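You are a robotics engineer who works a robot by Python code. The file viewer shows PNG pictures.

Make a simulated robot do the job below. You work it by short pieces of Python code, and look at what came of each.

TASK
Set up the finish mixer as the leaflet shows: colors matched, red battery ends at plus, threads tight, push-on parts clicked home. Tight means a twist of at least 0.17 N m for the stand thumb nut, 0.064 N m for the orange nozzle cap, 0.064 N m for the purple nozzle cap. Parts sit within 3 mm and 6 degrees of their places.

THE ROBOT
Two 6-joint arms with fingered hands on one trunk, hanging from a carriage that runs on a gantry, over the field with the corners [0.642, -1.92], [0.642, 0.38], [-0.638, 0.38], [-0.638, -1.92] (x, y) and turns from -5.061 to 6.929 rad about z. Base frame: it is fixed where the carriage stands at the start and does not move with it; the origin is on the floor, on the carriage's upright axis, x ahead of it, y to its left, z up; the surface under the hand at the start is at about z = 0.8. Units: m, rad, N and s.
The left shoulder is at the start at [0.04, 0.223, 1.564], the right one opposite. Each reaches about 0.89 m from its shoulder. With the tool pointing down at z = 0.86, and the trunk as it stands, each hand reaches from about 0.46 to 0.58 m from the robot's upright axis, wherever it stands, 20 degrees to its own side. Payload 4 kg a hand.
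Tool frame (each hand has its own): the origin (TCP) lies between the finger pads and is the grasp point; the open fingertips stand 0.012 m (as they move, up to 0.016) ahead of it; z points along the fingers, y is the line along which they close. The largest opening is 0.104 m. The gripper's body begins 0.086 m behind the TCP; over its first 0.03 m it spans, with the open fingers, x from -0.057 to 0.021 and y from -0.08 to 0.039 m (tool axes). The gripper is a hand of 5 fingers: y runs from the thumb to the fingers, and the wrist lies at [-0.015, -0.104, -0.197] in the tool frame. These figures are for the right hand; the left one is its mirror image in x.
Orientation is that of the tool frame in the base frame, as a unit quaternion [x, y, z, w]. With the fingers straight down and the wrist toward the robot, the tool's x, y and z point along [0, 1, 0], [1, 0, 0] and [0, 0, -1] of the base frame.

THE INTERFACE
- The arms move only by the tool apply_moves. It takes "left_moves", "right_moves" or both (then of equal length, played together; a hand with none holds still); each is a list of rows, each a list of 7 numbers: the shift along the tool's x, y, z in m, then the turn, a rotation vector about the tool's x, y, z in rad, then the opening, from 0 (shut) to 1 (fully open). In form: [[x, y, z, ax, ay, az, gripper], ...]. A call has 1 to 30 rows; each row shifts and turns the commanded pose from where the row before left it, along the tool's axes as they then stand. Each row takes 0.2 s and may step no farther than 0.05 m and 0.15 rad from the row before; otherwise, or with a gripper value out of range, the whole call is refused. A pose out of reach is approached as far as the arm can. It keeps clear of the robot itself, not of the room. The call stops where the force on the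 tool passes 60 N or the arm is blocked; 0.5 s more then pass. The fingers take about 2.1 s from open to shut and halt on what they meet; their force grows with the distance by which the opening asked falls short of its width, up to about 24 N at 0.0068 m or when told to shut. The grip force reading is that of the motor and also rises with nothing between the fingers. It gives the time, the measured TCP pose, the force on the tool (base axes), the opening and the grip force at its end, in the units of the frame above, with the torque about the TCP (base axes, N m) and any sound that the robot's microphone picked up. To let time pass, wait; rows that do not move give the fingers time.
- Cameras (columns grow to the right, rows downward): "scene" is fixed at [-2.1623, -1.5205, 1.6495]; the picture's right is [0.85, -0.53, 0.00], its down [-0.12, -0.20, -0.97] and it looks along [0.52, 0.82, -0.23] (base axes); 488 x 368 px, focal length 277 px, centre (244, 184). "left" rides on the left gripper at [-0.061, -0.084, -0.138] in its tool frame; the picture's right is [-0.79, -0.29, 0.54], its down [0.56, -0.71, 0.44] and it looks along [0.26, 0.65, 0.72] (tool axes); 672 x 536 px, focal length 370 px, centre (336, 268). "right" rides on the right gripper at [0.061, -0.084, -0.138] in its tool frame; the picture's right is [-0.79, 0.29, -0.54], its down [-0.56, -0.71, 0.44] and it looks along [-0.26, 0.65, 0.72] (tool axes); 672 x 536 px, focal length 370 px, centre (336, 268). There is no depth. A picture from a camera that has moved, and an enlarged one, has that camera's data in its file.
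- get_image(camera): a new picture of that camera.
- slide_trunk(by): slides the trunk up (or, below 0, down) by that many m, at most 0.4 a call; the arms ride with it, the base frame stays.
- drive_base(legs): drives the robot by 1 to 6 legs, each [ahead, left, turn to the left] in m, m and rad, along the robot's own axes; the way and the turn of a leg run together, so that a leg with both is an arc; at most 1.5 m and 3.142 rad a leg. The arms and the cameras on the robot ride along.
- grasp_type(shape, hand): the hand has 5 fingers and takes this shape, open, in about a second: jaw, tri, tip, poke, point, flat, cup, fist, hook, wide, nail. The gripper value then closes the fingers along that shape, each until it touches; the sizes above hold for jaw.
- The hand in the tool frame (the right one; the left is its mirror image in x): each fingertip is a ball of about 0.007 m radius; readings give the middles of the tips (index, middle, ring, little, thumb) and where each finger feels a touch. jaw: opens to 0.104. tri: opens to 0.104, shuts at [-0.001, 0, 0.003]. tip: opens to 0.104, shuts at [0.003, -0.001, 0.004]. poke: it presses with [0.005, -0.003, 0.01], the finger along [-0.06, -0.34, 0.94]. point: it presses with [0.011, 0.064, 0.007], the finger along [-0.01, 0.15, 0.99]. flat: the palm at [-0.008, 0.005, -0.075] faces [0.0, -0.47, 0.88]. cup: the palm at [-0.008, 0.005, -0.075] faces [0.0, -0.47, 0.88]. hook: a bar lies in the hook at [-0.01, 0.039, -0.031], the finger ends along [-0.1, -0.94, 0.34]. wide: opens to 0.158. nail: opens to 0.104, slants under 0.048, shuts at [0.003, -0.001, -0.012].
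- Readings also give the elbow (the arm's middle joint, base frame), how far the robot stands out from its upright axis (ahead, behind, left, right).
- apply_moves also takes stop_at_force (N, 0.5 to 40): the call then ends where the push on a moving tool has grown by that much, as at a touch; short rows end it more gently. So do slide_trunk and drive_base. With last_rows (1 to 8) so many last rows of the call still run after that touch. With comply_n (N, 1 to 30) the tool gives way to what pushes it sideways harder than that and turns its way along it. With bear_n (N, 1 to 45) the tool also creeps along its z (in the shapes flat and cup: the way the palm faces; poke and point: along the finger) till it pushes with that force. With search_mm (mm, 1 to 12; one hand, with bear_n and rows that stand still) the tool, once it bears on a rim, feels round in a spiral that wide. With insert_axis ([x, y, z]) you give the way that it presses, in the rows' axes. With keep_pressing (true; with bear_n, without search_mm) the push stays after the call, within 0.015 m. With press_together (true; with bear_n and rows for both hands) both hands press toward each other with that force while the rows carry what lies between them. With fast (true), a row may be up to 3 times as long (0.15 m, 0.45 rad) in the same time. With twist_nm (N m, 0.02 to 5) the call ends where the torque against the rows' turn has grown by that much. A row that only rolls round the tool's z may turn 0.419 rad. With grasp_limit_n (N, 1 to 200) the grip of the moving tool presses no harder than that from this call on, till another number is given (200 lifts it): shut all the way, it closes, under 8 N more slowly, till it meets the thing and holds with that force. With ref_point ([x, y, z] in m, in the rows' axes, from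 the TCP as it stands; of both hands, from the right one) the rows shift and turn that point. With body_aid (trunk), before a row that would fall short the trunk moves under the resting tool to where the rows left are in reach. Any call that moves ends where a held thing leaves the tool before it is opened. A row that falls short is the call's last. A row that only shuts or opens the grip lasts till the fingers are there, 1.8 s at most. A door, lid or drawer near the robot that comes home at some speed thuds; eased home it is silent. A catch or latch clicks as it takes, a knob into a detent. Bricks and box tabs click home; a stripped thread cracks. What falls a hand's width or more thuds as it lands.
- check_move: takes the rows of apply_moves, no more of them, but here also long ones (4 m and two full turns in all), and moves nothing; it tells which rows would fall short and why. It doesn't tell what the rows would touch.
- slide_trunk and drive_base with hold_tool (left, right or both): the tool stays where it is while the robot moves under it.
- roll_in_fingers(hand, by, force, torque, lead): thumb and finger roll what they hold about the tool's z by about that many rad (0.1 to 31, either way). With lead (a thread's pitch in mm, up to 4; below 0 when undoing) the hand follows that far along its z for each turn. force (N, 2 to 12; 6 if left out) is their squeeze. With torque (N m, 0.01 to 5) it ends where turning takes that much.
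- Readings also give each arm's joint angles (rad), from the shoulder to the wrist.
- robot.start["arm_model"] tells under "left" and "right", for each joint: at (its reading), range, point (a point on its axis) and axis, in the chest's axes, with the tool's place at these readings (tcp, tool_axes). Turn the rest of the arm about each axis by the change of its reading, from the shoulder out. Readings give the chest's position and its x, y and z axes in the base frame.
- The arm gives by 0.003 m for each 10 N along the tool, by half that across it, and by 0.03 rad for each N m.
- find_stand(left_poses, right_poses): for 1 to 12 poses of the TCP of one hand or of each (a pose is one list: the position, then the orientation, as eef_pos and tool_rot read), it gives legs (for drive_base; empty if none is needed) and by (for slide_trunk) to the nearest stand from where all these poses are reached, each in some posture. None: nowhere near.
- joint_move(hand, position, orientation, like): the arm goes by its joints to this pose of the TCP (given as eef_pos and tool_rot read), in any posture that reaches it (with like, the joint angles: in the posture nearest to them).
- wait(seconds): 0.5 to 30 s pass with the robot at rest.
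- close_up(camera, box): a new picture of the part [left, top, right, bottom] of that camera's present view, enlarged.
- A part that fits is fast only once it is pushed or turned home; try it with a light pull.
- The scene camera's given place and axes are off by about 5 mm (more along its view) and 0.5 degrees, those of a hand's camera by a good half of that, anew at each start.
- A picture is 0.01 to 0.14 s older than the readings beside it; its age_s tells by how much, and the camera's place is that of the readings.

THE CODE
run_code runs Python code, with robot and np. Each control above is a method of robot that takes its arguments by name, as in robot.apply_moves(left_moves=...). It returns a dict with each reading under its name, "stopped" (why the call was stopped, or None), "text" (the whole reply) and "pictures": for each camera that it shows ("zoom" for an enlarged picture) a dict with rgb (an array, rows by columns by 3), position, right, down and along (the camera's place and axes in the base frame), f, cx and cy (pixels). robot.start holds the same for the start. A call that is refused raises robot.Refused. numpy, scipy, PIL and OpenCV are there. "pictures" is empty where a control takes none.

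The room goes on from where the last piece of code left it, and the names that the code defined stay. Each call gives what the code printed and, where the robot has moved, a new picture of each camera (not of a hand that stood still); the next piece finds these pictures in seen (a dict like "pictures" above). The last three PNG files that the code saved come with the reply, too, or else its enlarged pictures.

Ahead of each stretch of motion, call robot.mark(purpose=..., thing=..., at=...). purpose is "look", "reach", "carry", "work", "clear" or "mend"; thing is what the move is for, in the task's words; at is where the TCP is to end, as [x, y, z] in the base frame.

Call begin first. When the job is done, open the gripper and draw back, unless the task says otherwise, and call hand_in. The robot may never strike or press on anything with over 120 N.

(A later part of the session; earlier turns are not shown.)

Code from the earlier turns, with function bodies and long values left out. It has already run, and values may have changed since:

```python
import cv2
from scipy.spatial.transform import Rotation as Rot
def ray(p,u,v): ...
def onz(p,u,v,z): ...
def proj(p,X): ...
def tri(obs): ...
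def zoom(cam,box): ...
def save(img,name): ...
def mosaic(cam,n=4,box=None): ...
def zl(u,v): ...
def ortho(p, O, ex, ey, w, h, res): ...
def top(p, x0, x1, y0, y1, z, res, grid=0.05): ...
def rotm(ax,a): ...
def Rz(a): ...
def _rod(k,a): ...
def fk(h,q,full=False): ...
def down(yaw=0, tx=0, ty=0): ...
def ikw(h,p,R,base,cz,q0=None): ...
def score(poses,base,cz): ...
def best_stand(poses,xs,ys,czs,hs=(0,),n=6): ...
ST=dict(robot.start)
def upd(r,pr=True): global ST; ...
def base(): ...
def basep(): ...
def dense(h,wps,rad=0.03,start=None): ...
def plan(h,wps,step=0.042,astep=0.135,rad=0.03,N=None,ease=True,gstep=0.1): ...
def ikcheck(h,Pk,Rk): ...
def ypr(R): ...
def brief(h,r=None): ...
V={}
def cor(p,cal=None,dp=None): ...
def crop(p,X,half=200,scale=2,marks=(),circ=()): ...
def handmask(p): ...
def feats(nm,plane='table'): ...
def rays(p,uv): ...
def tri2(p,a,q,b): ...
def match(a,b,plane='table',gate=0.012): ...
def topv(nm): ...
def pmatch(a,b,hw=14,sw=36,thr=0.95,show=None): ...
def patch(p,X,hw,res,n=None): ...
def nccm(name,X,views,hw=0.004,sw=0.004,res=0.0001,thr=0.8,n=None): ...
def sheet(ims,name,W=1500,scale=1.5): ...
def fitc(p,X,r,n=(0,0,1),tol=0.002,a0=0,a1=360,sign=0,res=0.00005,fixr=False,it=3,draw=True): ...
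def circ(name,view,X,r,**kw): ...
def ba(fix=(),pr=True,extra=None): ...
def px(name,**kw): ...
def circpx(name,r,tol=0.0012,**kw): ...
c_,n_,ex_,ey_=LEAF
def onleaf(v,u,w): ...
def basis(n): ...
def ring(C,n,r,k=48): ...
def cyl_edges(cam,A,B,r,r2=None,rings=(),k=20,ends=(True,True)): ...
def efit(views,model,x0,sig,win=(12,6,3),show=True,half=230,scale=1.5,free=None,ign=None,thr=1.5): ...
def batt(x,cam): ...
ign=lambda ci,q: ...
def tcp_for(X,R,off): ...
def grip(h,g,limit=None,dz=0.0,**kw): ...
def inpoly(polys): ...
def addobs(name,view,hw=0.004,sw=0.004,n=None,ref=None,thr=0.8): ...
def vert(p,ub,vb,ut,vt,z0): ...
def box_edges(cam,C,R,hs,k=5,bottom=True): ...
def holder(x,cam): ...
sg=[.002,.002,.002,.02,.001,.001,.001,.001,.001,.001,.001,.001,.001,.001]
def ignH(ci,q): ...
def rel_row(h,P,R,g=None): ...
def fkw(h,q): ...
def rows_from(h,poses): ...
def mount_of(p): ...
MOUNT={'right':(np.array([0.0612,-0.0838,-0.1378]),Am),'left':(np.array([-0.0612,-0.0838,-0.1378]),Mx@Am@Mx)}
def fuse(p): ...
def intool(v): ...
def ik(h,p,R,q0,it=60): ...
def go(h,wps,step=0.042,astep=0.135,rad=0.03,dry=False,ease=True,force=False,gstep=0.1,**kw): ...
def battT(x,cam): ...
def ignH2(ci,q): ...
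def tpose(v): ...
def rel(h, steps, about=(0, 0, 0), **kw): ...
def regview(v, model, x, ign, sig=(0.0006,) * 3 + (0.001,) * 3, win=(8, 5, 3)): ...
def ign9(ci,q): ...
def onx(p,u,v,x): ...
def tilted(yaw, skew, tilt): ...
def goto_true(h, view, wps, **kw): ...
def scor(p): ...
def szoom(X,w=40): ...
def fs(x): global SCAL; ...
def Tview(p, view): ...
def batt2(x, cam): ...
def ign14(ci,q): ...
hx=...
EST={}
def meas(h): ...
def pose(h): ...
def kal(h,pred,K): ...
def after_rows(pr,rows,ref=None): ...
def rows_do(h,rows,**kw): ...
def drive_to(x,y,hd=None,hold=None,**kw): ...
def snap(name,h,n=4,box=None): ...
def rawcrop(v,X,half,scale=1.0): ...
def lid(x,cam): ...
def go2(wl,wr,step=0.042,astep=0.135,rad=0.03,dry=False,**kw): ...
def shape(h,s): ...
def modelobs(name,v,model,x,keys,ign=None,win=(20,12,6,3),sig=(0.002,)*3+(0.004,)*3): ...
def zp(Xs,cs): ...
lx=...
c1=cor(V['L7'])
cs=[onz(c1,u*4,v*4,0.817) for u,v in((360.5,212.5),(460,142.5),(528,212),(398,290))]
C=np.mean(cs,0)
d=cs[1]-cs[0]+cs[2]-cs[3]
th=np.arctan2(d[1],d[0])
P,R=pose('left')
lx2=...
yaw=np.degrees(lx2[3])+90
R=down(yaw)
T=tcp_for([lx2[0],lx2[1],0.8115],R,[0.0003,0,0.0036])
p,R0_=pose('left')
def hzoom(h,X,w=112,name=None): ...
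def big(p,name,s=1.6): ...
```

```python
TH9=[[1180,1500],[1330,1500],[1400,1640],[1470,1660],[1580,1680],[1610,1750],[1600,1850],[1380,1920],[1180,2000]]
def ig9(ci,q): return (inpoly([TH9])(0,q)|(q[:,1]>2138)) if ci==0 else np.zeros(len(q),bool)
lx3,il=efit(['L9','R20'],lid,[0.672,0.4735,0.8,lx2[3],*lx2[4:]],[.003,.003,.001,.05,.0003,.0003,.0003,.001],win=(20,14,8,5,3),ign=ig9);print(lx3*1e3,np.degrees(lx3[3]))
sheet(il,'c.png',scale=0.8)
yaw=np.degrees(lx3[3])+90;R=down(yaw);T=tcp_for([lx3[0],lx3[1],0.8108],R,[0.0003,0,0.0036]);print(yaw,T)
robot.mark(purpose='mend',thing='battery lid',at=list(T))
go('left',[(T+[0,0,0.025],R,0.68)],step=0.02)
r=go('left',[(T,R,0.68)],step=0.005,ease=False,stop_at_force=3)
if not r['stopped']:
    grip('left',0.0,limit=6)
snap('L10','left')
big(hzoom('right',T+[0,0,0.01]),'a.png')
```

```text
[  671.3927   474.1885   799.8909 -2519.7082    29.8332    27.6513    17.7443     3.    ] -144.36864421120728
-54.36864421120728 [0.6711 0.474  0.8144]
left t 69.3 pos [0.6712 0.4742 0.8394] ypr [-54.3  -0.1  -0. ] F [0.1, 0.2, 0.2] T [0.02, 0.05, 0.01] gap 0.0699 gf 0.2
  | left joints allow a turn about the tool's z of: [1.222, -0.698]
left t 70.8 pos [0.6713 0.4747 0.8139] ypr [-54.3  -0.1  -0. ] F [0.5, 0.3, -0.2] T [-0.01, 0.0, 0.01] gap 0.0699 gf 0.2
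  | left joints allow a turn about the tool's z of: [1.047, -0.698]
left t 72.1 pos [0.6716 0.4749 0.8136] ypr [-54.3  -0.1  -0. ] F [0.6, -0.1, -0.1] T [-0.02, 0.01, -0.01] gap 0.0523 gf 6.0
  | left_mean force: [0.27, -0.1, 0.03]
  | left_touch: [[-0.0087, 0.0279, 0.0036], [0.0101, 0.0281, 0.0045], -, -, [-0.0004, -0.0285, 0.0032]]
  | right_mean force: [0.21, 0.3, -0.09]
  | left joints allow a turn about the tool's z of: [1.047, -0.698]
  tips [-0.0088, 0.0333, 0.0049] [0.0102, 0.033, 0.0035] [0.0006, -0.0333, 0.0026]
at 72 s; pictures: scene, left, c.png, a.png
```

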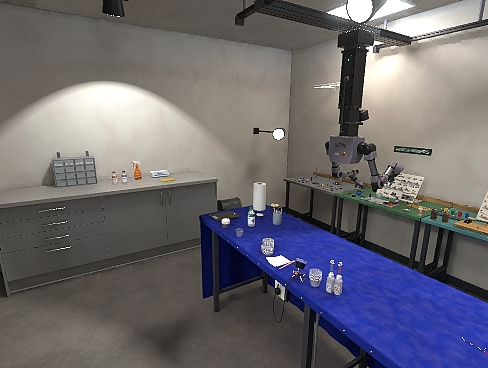

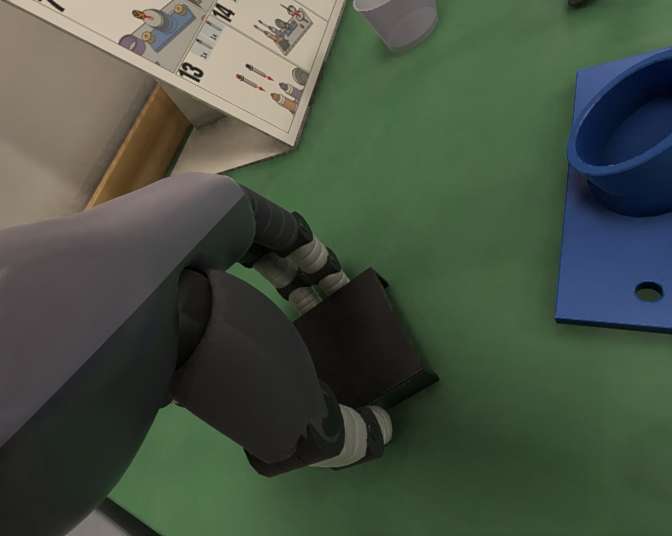

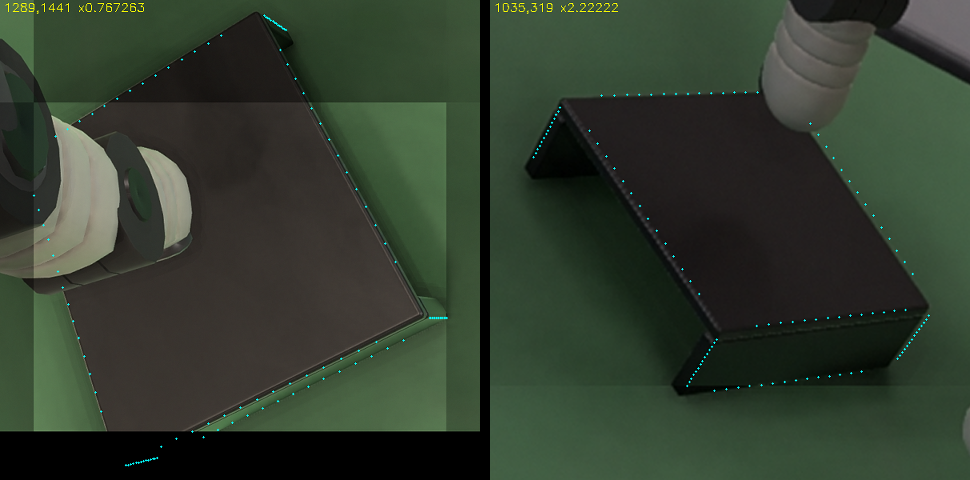

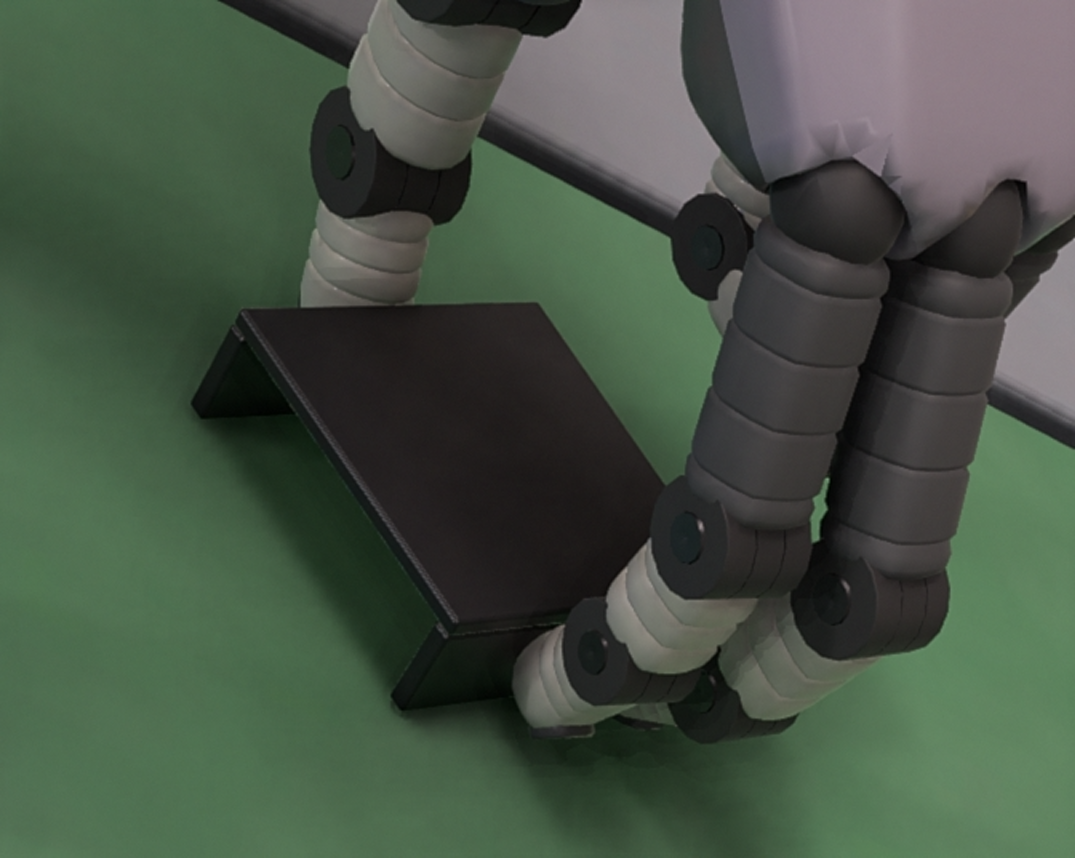

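```python
p,R=pose('left');b,cz=basep()
robot.mark(purpose='carry',thing='battery lid',at=[0.54,-0.013,0.85])
go('left',[(p+[0,0,0.05],R),([b[0]+0.45,b[1]+0.25,0.895],down(-1))],rad=0.03,step=0.035,astep=0.11)
if ST['left_finger_gap']>0.045:
    drive_to(0.09,-0.263)
    go('left',[([0.54,-0.013,0.853],down(-1))],step=0.02)
snap('L11','left')
big(hzoom('right',[0.54,-0.013,0.84],name='R21'),'a.png')
save(V['L11']['rgb'][900:2000,1000:2200],'b.png')
```

```text
left t 74.8 pos [0.5903 0.5488 0.895 ] ypr [-0.9  0.   0. ] F [-0.4, -0.2, -0.1] T [0.01, -0.01, 0.01] gap 0.0516 gf 6.2
  | left_touch: [[-0.009, 0.0279, 0.0039], [0.0091, 0.0281, 0.0044], -, -, [0.0007, -0.0277, 0.0027]]
  | left joints allow a turn about the tool's z of: [1.745, -0.349]
base [ 0.0884 -0.2651  0.0022] 1.3749 None L [ 0.5389 -0.014   0.8946] R [ 0.5385 -0.4849  0.9847]
left t 79.6 pos [ 0.5398 -0.0127  0.8529] ypr [-0.9  0.1  0. ] F [0.4, -0.5, 0.2] T [-0.03, 0.01, -0.02] gap 0.0516 gf 5.9
  | left_touch: [[-0.0089, 0.0282, 0.0041], [0.0091, 0.0274, 0.0043], -, -, [-0.0002, -0.028, 0.003]]
  | left joints allow a turn about the tool's z of: [1.92, -0.349]
at 80 s; pictures: scene, right, left, a.png, b.png
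```

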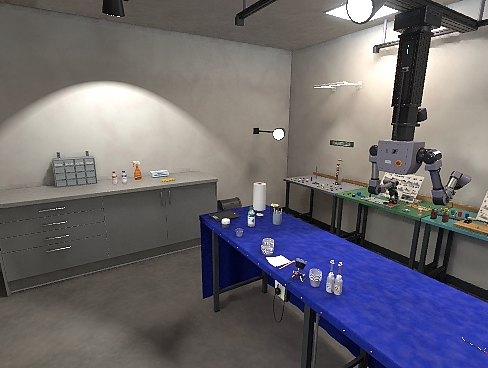

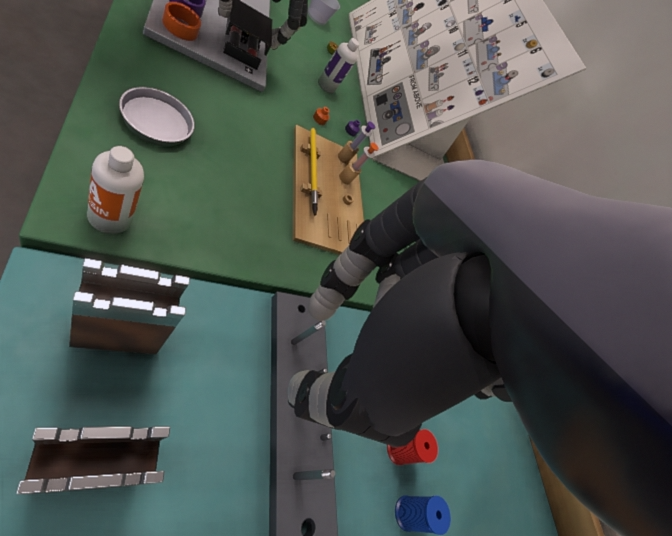

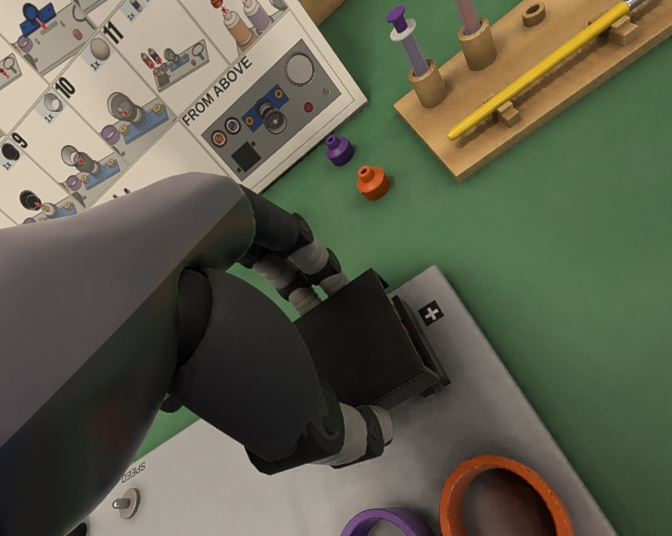

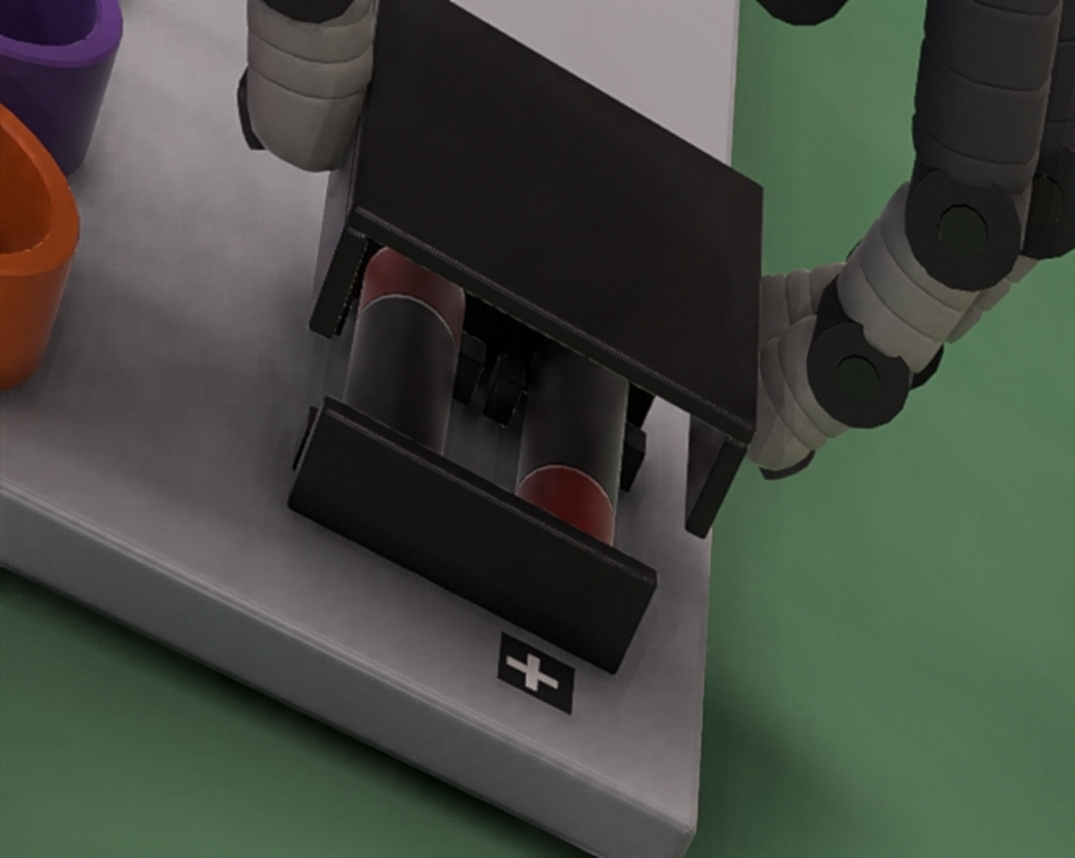

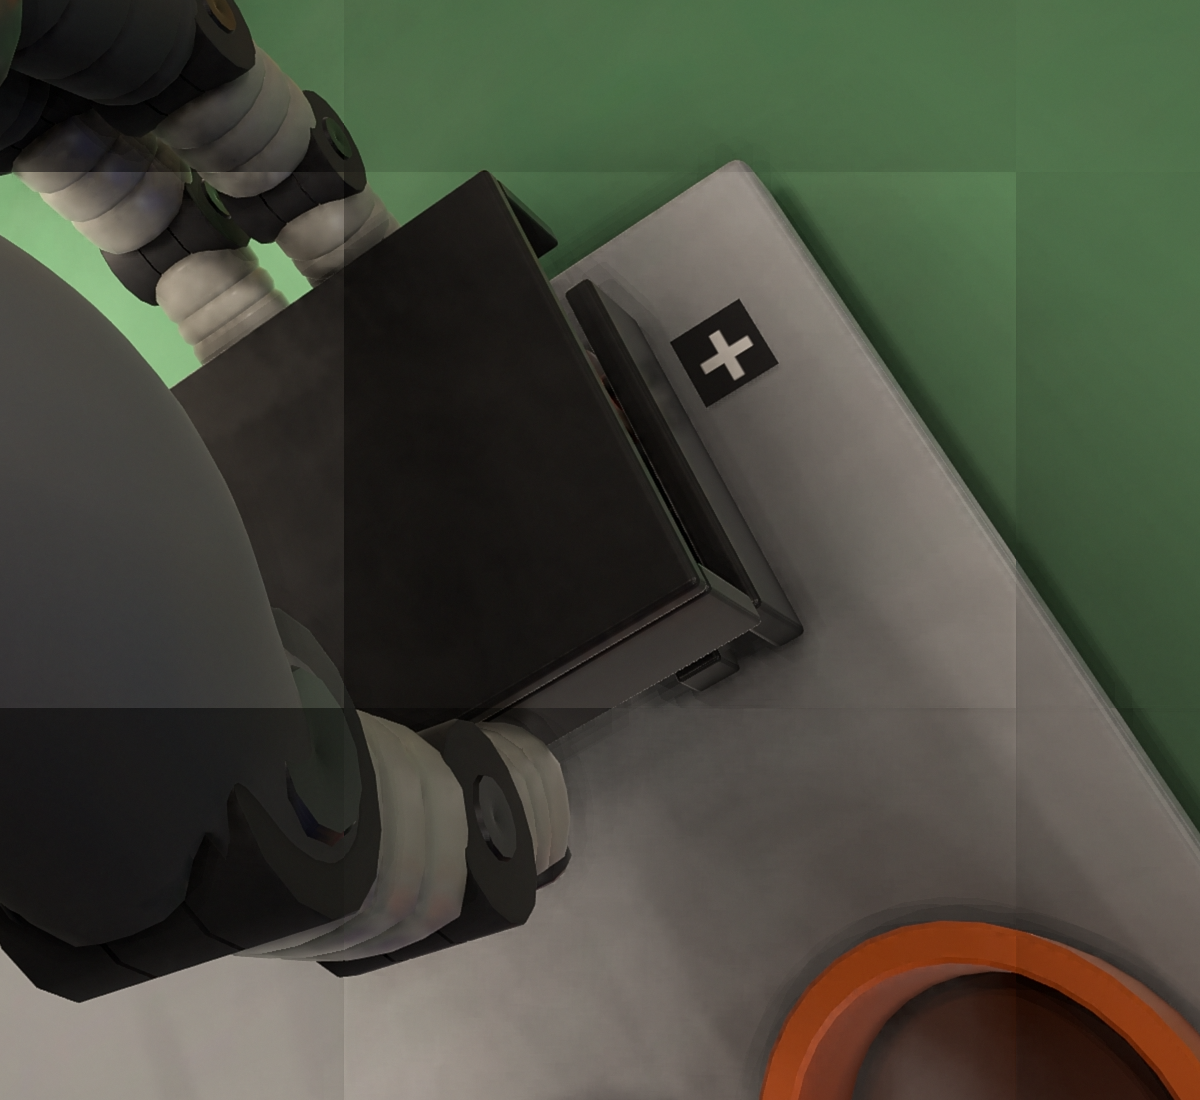

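```python
snap('R22','right')
O=c_-ex_*0.17-ey_*0.235
save(ortho(cor(V['R22']),O,ex_,ey_,0.30,0.115,0.0002),'c.png')
hx,_=efit(['Z5','R0','R7','R11'],holder,hx,sg,win=(8,5,3),ign=lambda ci,q:ignH2(ci,q) if ci<3 else np.zeros(len(q),bool));print(hx*1e3)
def wallR(x,cam):
    cx,cy,z0,th,a,t,l,h=x[:8];R=Rz(th);C=np.array([cx,cy,z0]);E=[box_edges(cam,C+R@[0,-(a+t/2),h/2],R,[l,t/2,h/2],k=14)]
    lab=box_edges(cam,C+R@[x[12],-0.0357,0],R,[0.0055,0.0055,1e-5],k=6);E.append(lab)
    return np.vstack([e[0] for e in E]),np.vstack([e[1] for e in E])
LP11=[[1000,1300],[1485,1068],[1562,1143],[1545,1170],[1705,1462],[1765,1515],[1550,1650],[1000,1650]]
ims=regview('L11',wallR,hx,inpoly([LP11]),sig=(0.0007,)*3+(0.001,)*3,win=(10,5,3))+regview('R21',wallR,hx,None,sig=(0.0007,)*3+(0.001,)*3,win=(14,8,5,3))
LID=[0.0298,0.0277,0.0177]
def lid6(x,cam):
    R=Rz(x[3])@Rot.from_rotvec([x[4],x[5],0]).as_matrix();hl,hw,H=LID;C=x[:3]
    P,T=box_edges(cam,C+R@[0,0,H/2],R,[hl,hw,H/2],k=14);l=(P-C)@R;keep=~((np.abs(l[:,2])<1e-6)&(np.abs(np.abs(l[:,0])-hl)<1e-6));return P[keep],T[keep]
TH11=[[1000,1100],[1170,1290],[1275,1500],[1360,1610],[1470,1615],[1560,1640],[1575,1780],[1000,2000]]
P,R=tpose('L11');x0=[*(P+R@[0.0003,0,0.0138]),np.radians(89),0,0]
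l6,il=efit(['L11','R21'],lid6,x0,[.003,.003,.002,.05,.05,.05],win=(12,8,5,3),ign=lambda ci,q:inpoly([TH11])(0,q) if ci==0 else (q[:,1]<3)|(q[:,0]<235)&(q[:,1]<110));print(l6[:3],np.degrees(l6[3:]),'holder',hx[:3],np.degrees(hx[3]))
sheet(ims+il,'a.png',scale=1.1)
```

```text
[540.1833 -12.802  813.797  -17.5705  26.0889   3.766   23.8901  15.1788  17.9647   5.636    3.7515   6.6548  12.543    7.6466]
L11 dp [-1.3427 -0.1073 -0.3815 -0.3101  0.022  -2.1518]
R21 dp [ 0.4356 -0.8467  0.6889  0.2889  1.0107 -1.1269]
[ 0.5386 -0.0139  0.8392] [89.4601 -0.7113  0.0842] holder [ 0.5402 -0.0128  0.8138] -1.0067181016257705
at 80 s; pictures: c.png, a.png
```

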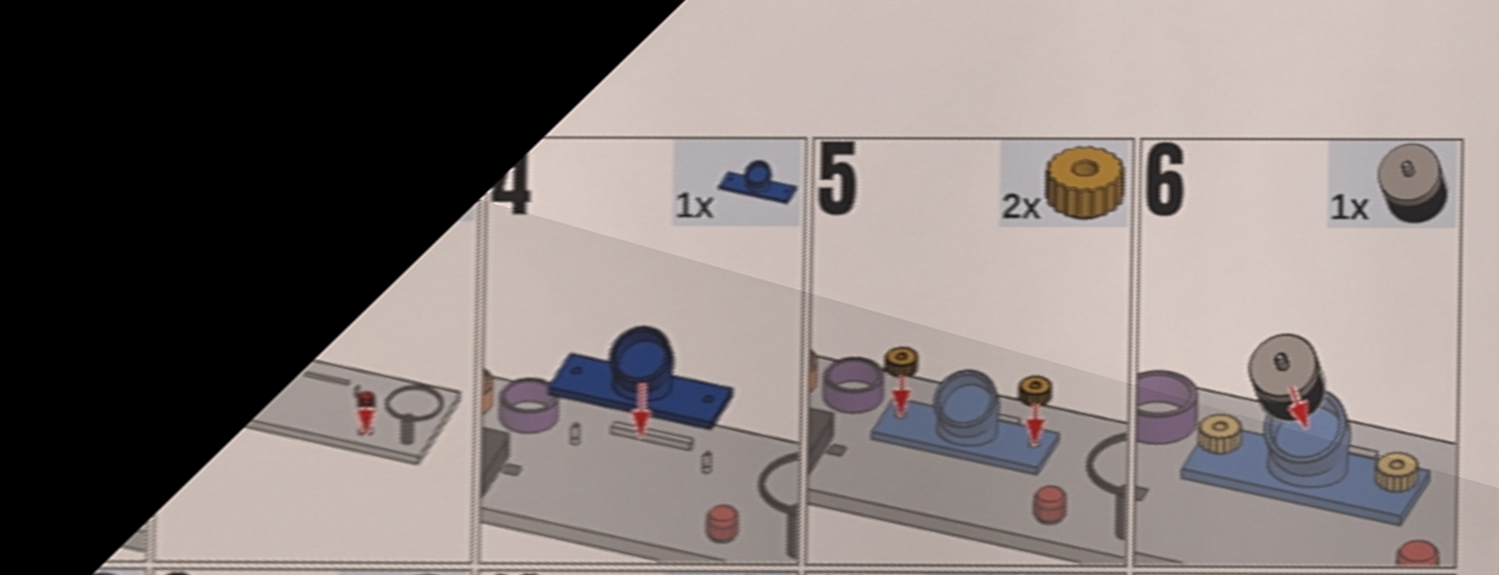

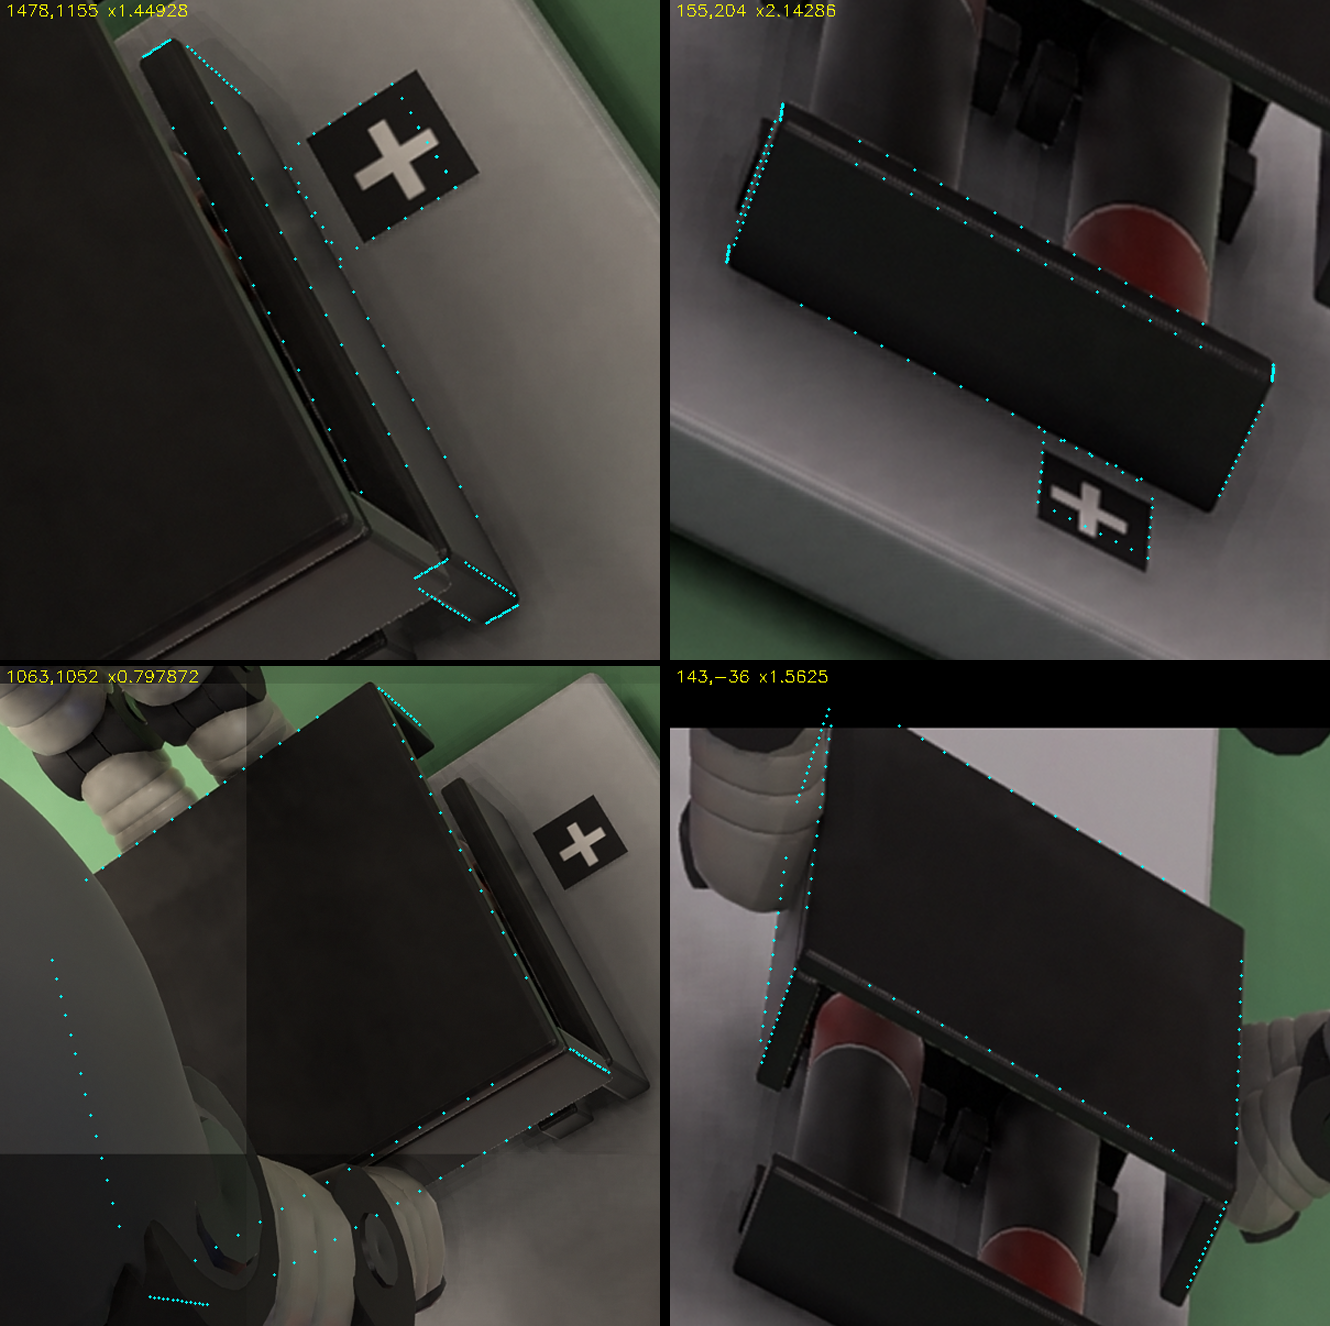

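```python
robot.mark(purpose='carry',thing='battery lid',at=[0.54,-0.013,0.828])
r=rel('left',[([0.0016,0.0011,-0.004],-0.4),([0.0016,0.0011,-0.028],-0.4)],step=0.004,rad=0.001,ease=False,stop_at_force=4)
big(hzoom('right',[0.54,-0.013,0.83],name='R23'),'a.png');V['R23']['dp']=V['R21']['dp']
l6,il=efit(['R23'],lid6,[0.5402,-0.0128,pose('left')[0][2]-0.0138,np.radians(89),0,0],[.001,.0005,.002,.01,.02,.02],win=(12,8,5,3));print(l6[:3],np.degrees(l6[3:]))
```

```text
left t 81.9 pos [ 0.5406 -0.0128  0.8279] ypr [-1.5  0.3  0.1] F [-1.0, -0.2, -1.2] T [-0.05, -0.02, 0.02] gap 0.0519 gf 6.2
  STOPPED: stopped in row 8 (left hand): the force on the tool changed by as much as was asked; the commanded pose now lies on the row's line, as far along as the tool got
  | left_touch: [[-0.0079, 0.0272, 0.0045], [0.0103, 0.0266, 0.0033], -, -, [0.0002, -0.0288, 0.0027]]
  | left joints allow a turn about the tool's z of: [2.269, -0.524]
  | heard: snap
  | stopped in row 8 (left hand): the force on the tool changed by as much as was asked; the commanded pose now lies on the row's line, as far along as the tool got
[ 0.5403 -0.0147  0.8154] [88.7537 -0.347  -0.1644]
at 82 s; pictures: scene, left, a.png
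```

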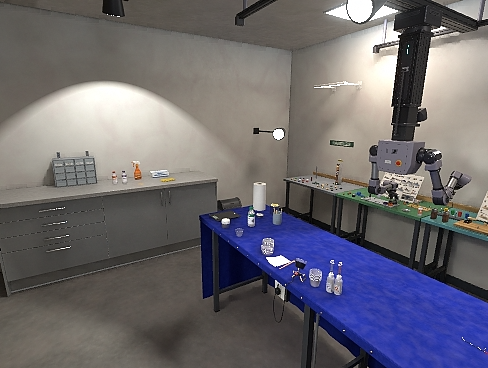

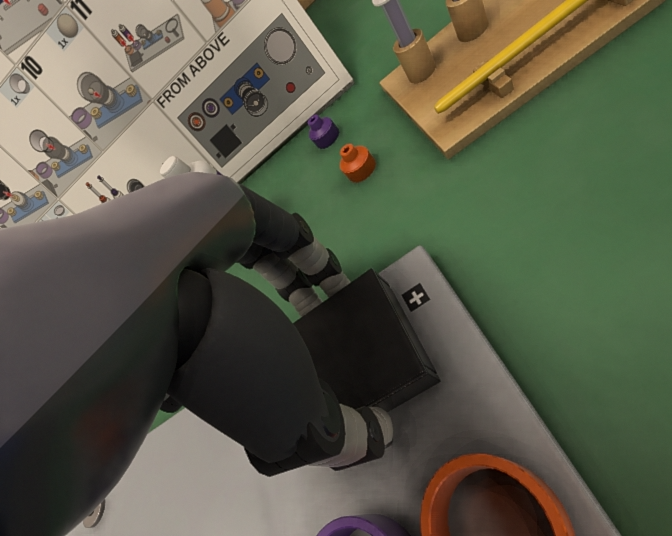

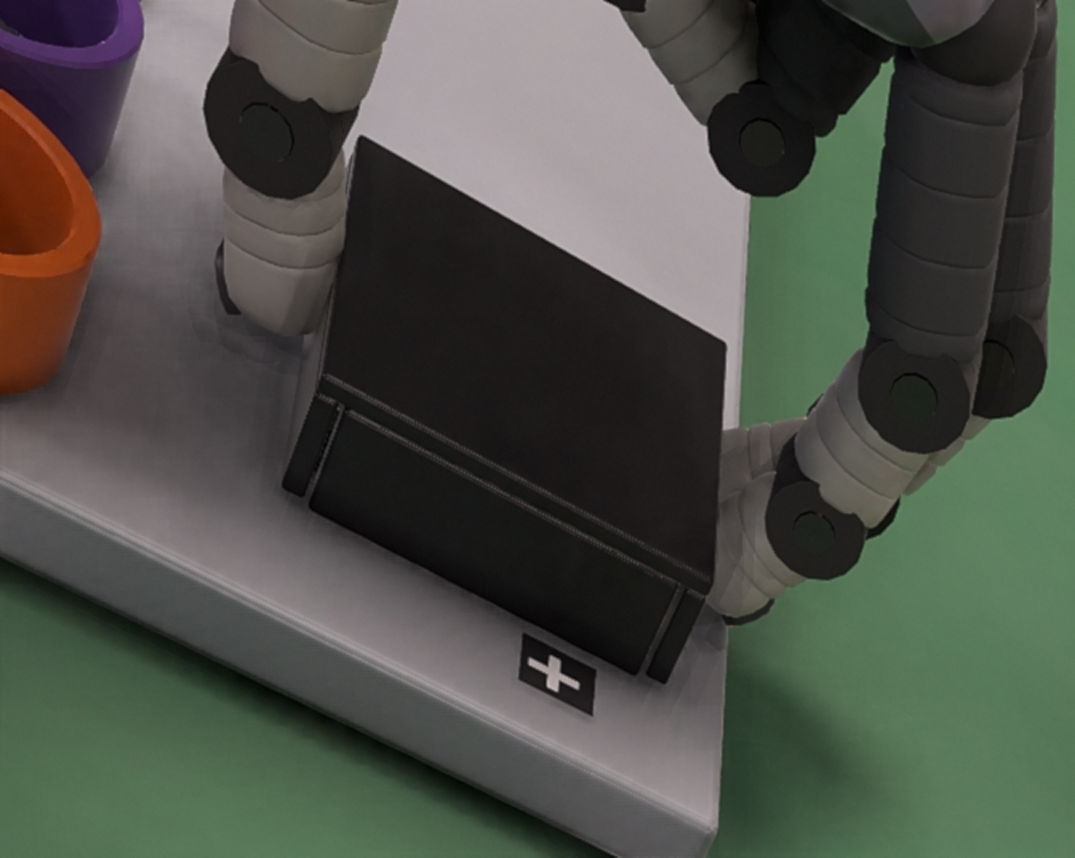

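```python
robot.mark(purpose='clear',thing='battery lid',at=[0.54,-0.013,0.9])
grip('left',0.66)
def vcyl(x,cam,rings=()):
    return cyl_edges(cam,[x[0],x[1],x[2]],[x[0],x[1],x[2]+x[4]],x[3],rings=rings)
c18=cor(V['R18']);ims=[]
OB={}
for nm,u,v,r_,H in(('knob',752,212,0.0105,0.016),('nut1',586,161,0.0115,0.012),('hub',344,15,0.008,0.015)):
    X=onz(c18,u,v,0.8+H);x,im=efit(['R18'],vcyl,[X[0],X[1],0.8,r_,H],[.004,.004,.0002,.002,.004],win=(12,8,5,3));print(nm,x);OB[nm]=x;ims+=im
x,im=efit(['R18','L0'],vcyl,[0.4554,0.384,0.8,0.0177,0.031],[.004,.004,.0002,.002,.004],win=(8,5,3));print('motor',x);OB['motor']=x;ims+=im
x,im=efit(['R18','L0','R11','R17'],vcyl,[0.7075,0.1406,0.8,0.0115,0.012],[.004,.004,.0002,.002,.004],win=(8,5,3));print('nut2',x);OB['nut2']=x;ims+=im[:2]
x,im=efit(['R18','L0','L11'],vcyl,[0.5538,0.1929,0.816,0.0025,0.01],[.001,.001,.0002,.001,.004],win=(8,5,3));print('shaft',x);OB['shaft']=x;ims+=im
sheet(ims,'a.png',scale=0.9)
```

```text
left t 83.6 pos [ 0.5406 -0.0128  0.8279] ypr [-1.5  0.2  0.2] F [0.4, 0.9, -0.3] T [0.03, 0.0, 0.0] gap 0.0691 gf 0.1
  | left_mean force: [-0.1, 0.11, -0.27]
  | right_mean force: [-0.02, -0.09, -0.16]
  | left joints allow a turn about the tool's z of: [2.269, -0.524]
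  tips [-0.0079, 0.0416, 0.0037] [0.0101, 0.0408, 0.0037] [-0.0005, -0.0428, 0.0026]
knob [0.5263 0.4862 0.8    0.011  0.0144]
nut1 [0.482  0.4761 0.8    0.0111 0.0124]
hub [0.4197 0.4919 0.8    0.0079 0.0134]
motor [0.4553 0.384  0.8002 0.0177 0.0306]
nut2 [0.7076 0.1405 0.7999 0.011  0.0123]
shaft [0.554  0.1928 0.8161 0.0029 0.009 ]
at 84 s; pictures: scene, left, a.png
```

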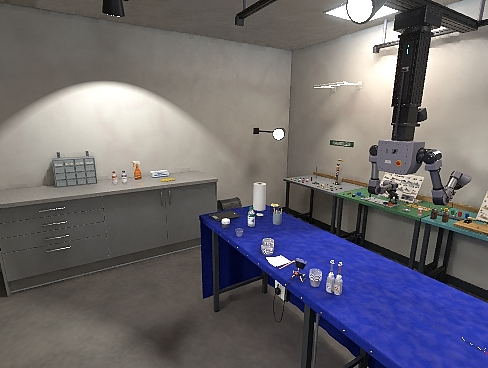

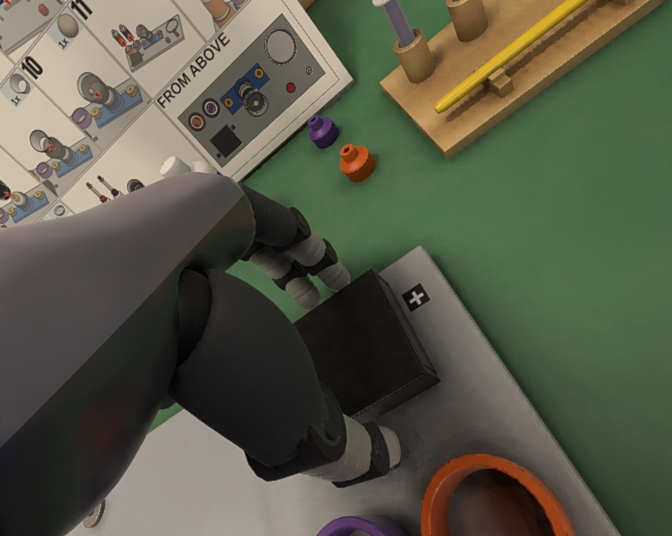

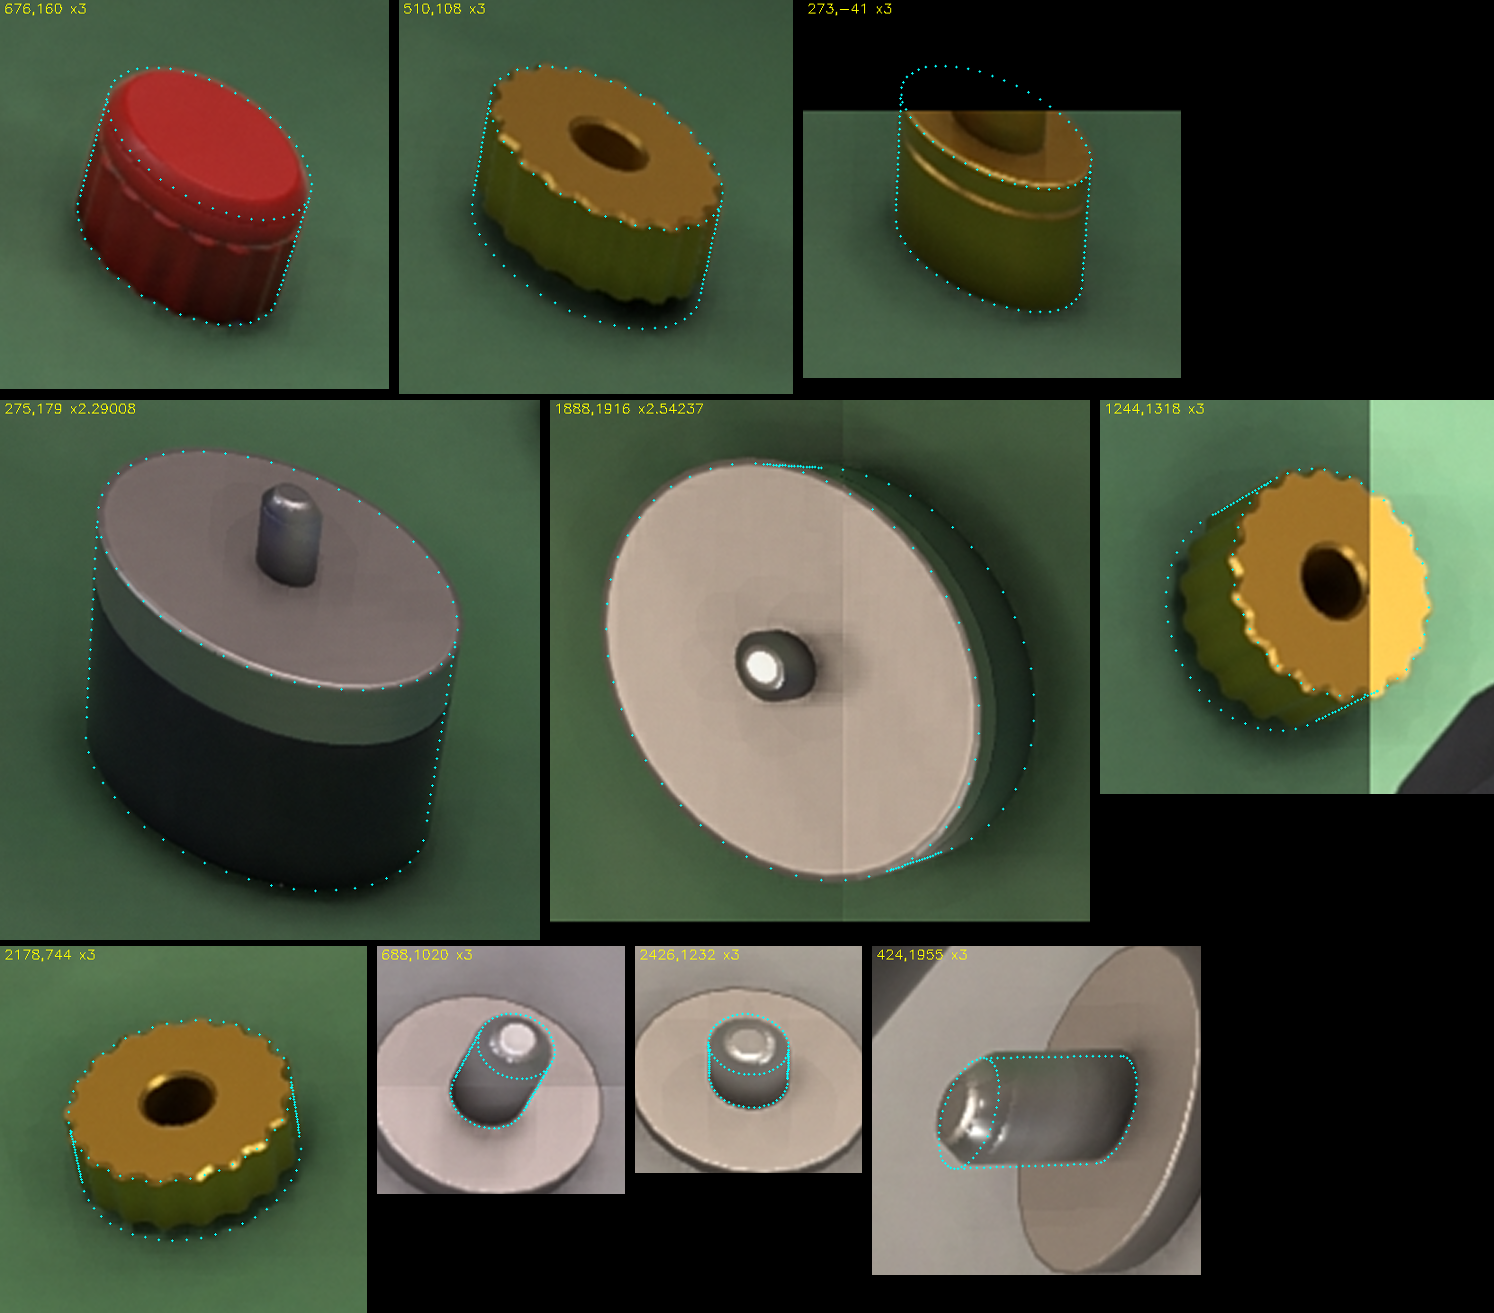

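```python
def camat(h,P,R):
    t,A=MOUNT[h];p=dict(position=np.asarray(P)+R@t,f=370.4,cx=336,cy=268);p['right'],p['down'],p['along']=(R@A).T;return p
b,cz=basep();B=np.array([b[0],b[1],0])
tg=np.array([[0.39,0.25,0.81],[0.45,0.27,0.81],[0.42,0.25,0.93],[0.45,0.4,0.81]])+B
for rp,yaw,tx in(([0.45,-0.22,0.985],65,0),([0.45,-0.16,0.985],65,-20),([0.47,-0.12,0.975],70,-25),([0.48,-0.08,0.975],75,-30),([0.45,-0.10,0.98],70,-35)):
    P=B+rp;R=down(yaw,tx);rows,Pk,Rk=plan('right',[(P,R)]);e,mar,sv,q=ikcheck('right',Pk,Rk);c=camat('right',P,R)
    print(rp,yaw,tx,round(e,4),round(mar,2),round(sv,3),q.round(2),'cam',(c['position']-B).round(2),proj(c,tg).round().tolist())
```

```text
[0.45, -0.22, 0.985] 65 0 0.0 0.22 0.097 [ 0.17  0.21  0.    2.04  0.81 -1.79 -0.77] cam [ 0.36 -0.27  1.12] [[199.0, 31.0], [243.0, 45.0], [256.0, -50.0], [247.0, -3.0]]
[0.45, -0.16, 0.985] 65 -20 0.0 0.22 0.097 [ 0.04  0.24  0.    2.07  1.07 -1.45 -0.82] cam [ 0.34 -0.25  1.09] [[139.0, 149.0], [185.0, 162.0], [202.0, 82.0], [186.0, 122.0]]
[0.47, -0.12, 0.975] 70 -25 0.0 0.22 0.097 [ 0.12  0.14  0.    1.94  1.1  -1.48 -0.96] cam [ 0.37 -0.23  1.06] [[135.0, 181.0], [183.0, 196.0], [203.0, 114.0], [188.0, 159.0]]
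[0.48, -0.08, 0.975] 75 -30 0.0 0.22 0.097 [ 0.17  0.05  0.    1.83  1.15 -1.5  -1.06] cam [ 0.38 -0.2   1.05] [[132.0, 221.0], [182.0, 237.0], [206.0, 153.0], [191.0, 200.0]]
[0.45, -0.1, 0.98] 70 -35 0.0 0.22 0.097 [ 0.02  0.17  0.    1.97  1.29 -1.33 -1.03] cam [ 0.34 -0.22  1.04] [[116.0, 239.0], [165.0, 253.0], [191.0, 172.0], [167.0, 216.0]]
at 84 s; pictures: none, as the robot has not moved
```

```python
p,R=pose('left');kn=OB['knob']
robot.mark(purpose='reach',thing='speed knob',at=[kn[0],kn[1],0.815])
go2([(p+[0,0,0.04],R,0.66),(B+[0.44,0.27,0.895],down(-20),0.34)],[(B+[0.47,-0.12,0.975],down(70,-25))])
drive_to(kn[0]-0.44,kn[1]-0.27)
go('left',[([kn[0],kn[1],0.85],down(-20),0.34)],step=0.03)
snap('L12','left');print(ST['left_fingertips'])
big(hzoom('right',[kn[0],kn[1],0.82],name='R24'),'a.png')
```

```text
left t 85.3 pos [0.5285 0.0052 0.8956] ypr [-19.9  -0.1   0.2] F [-0.2, 1.0, 0.4] T [-0.04, 0.02, 0.0] gap 0.0395 gf 0.0
right t 85.3 pos [ 0.5586 -0.3848  0.9754] ypr [ 70.  -25.    0.1] F [-0.3, 0.1, 0.0] T [0.03, -0.02, 0.01] gap 0.0247 gf 0.0
  | left joints allow a turn about the tool's z of: [1.396, -0.873]
  | right joints allow a turn about the tool's z of: [0.873, -0.873]
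base [ 0.0879  0.2137 -0.0009] 1.3745 None L [0.5282 0.4831 0.8958] R [0.5574 0.0929 0.9756]
left t 89.1 pos [0.5265 0.4869 0.8501] ypr [-20.    0.    0.1] F [-1.4, 0.0, -0.8] T [-0.03, 0.01, 0.02] gap 0.0359 gf 0.1
  | left joints allow a turn about the tool's z of: [1.745, -1.047]
[[-0.0084, 0.025, 0.0038], [0.0098, 0.0238, 0.0039], [0.0259, -0.0062, -0.0548], [0.0412, -0.0101, -0.0617], [0.0006, -0.0248, 0.0031]]
at 89 s; pictures: scene, right, left, a.png
```

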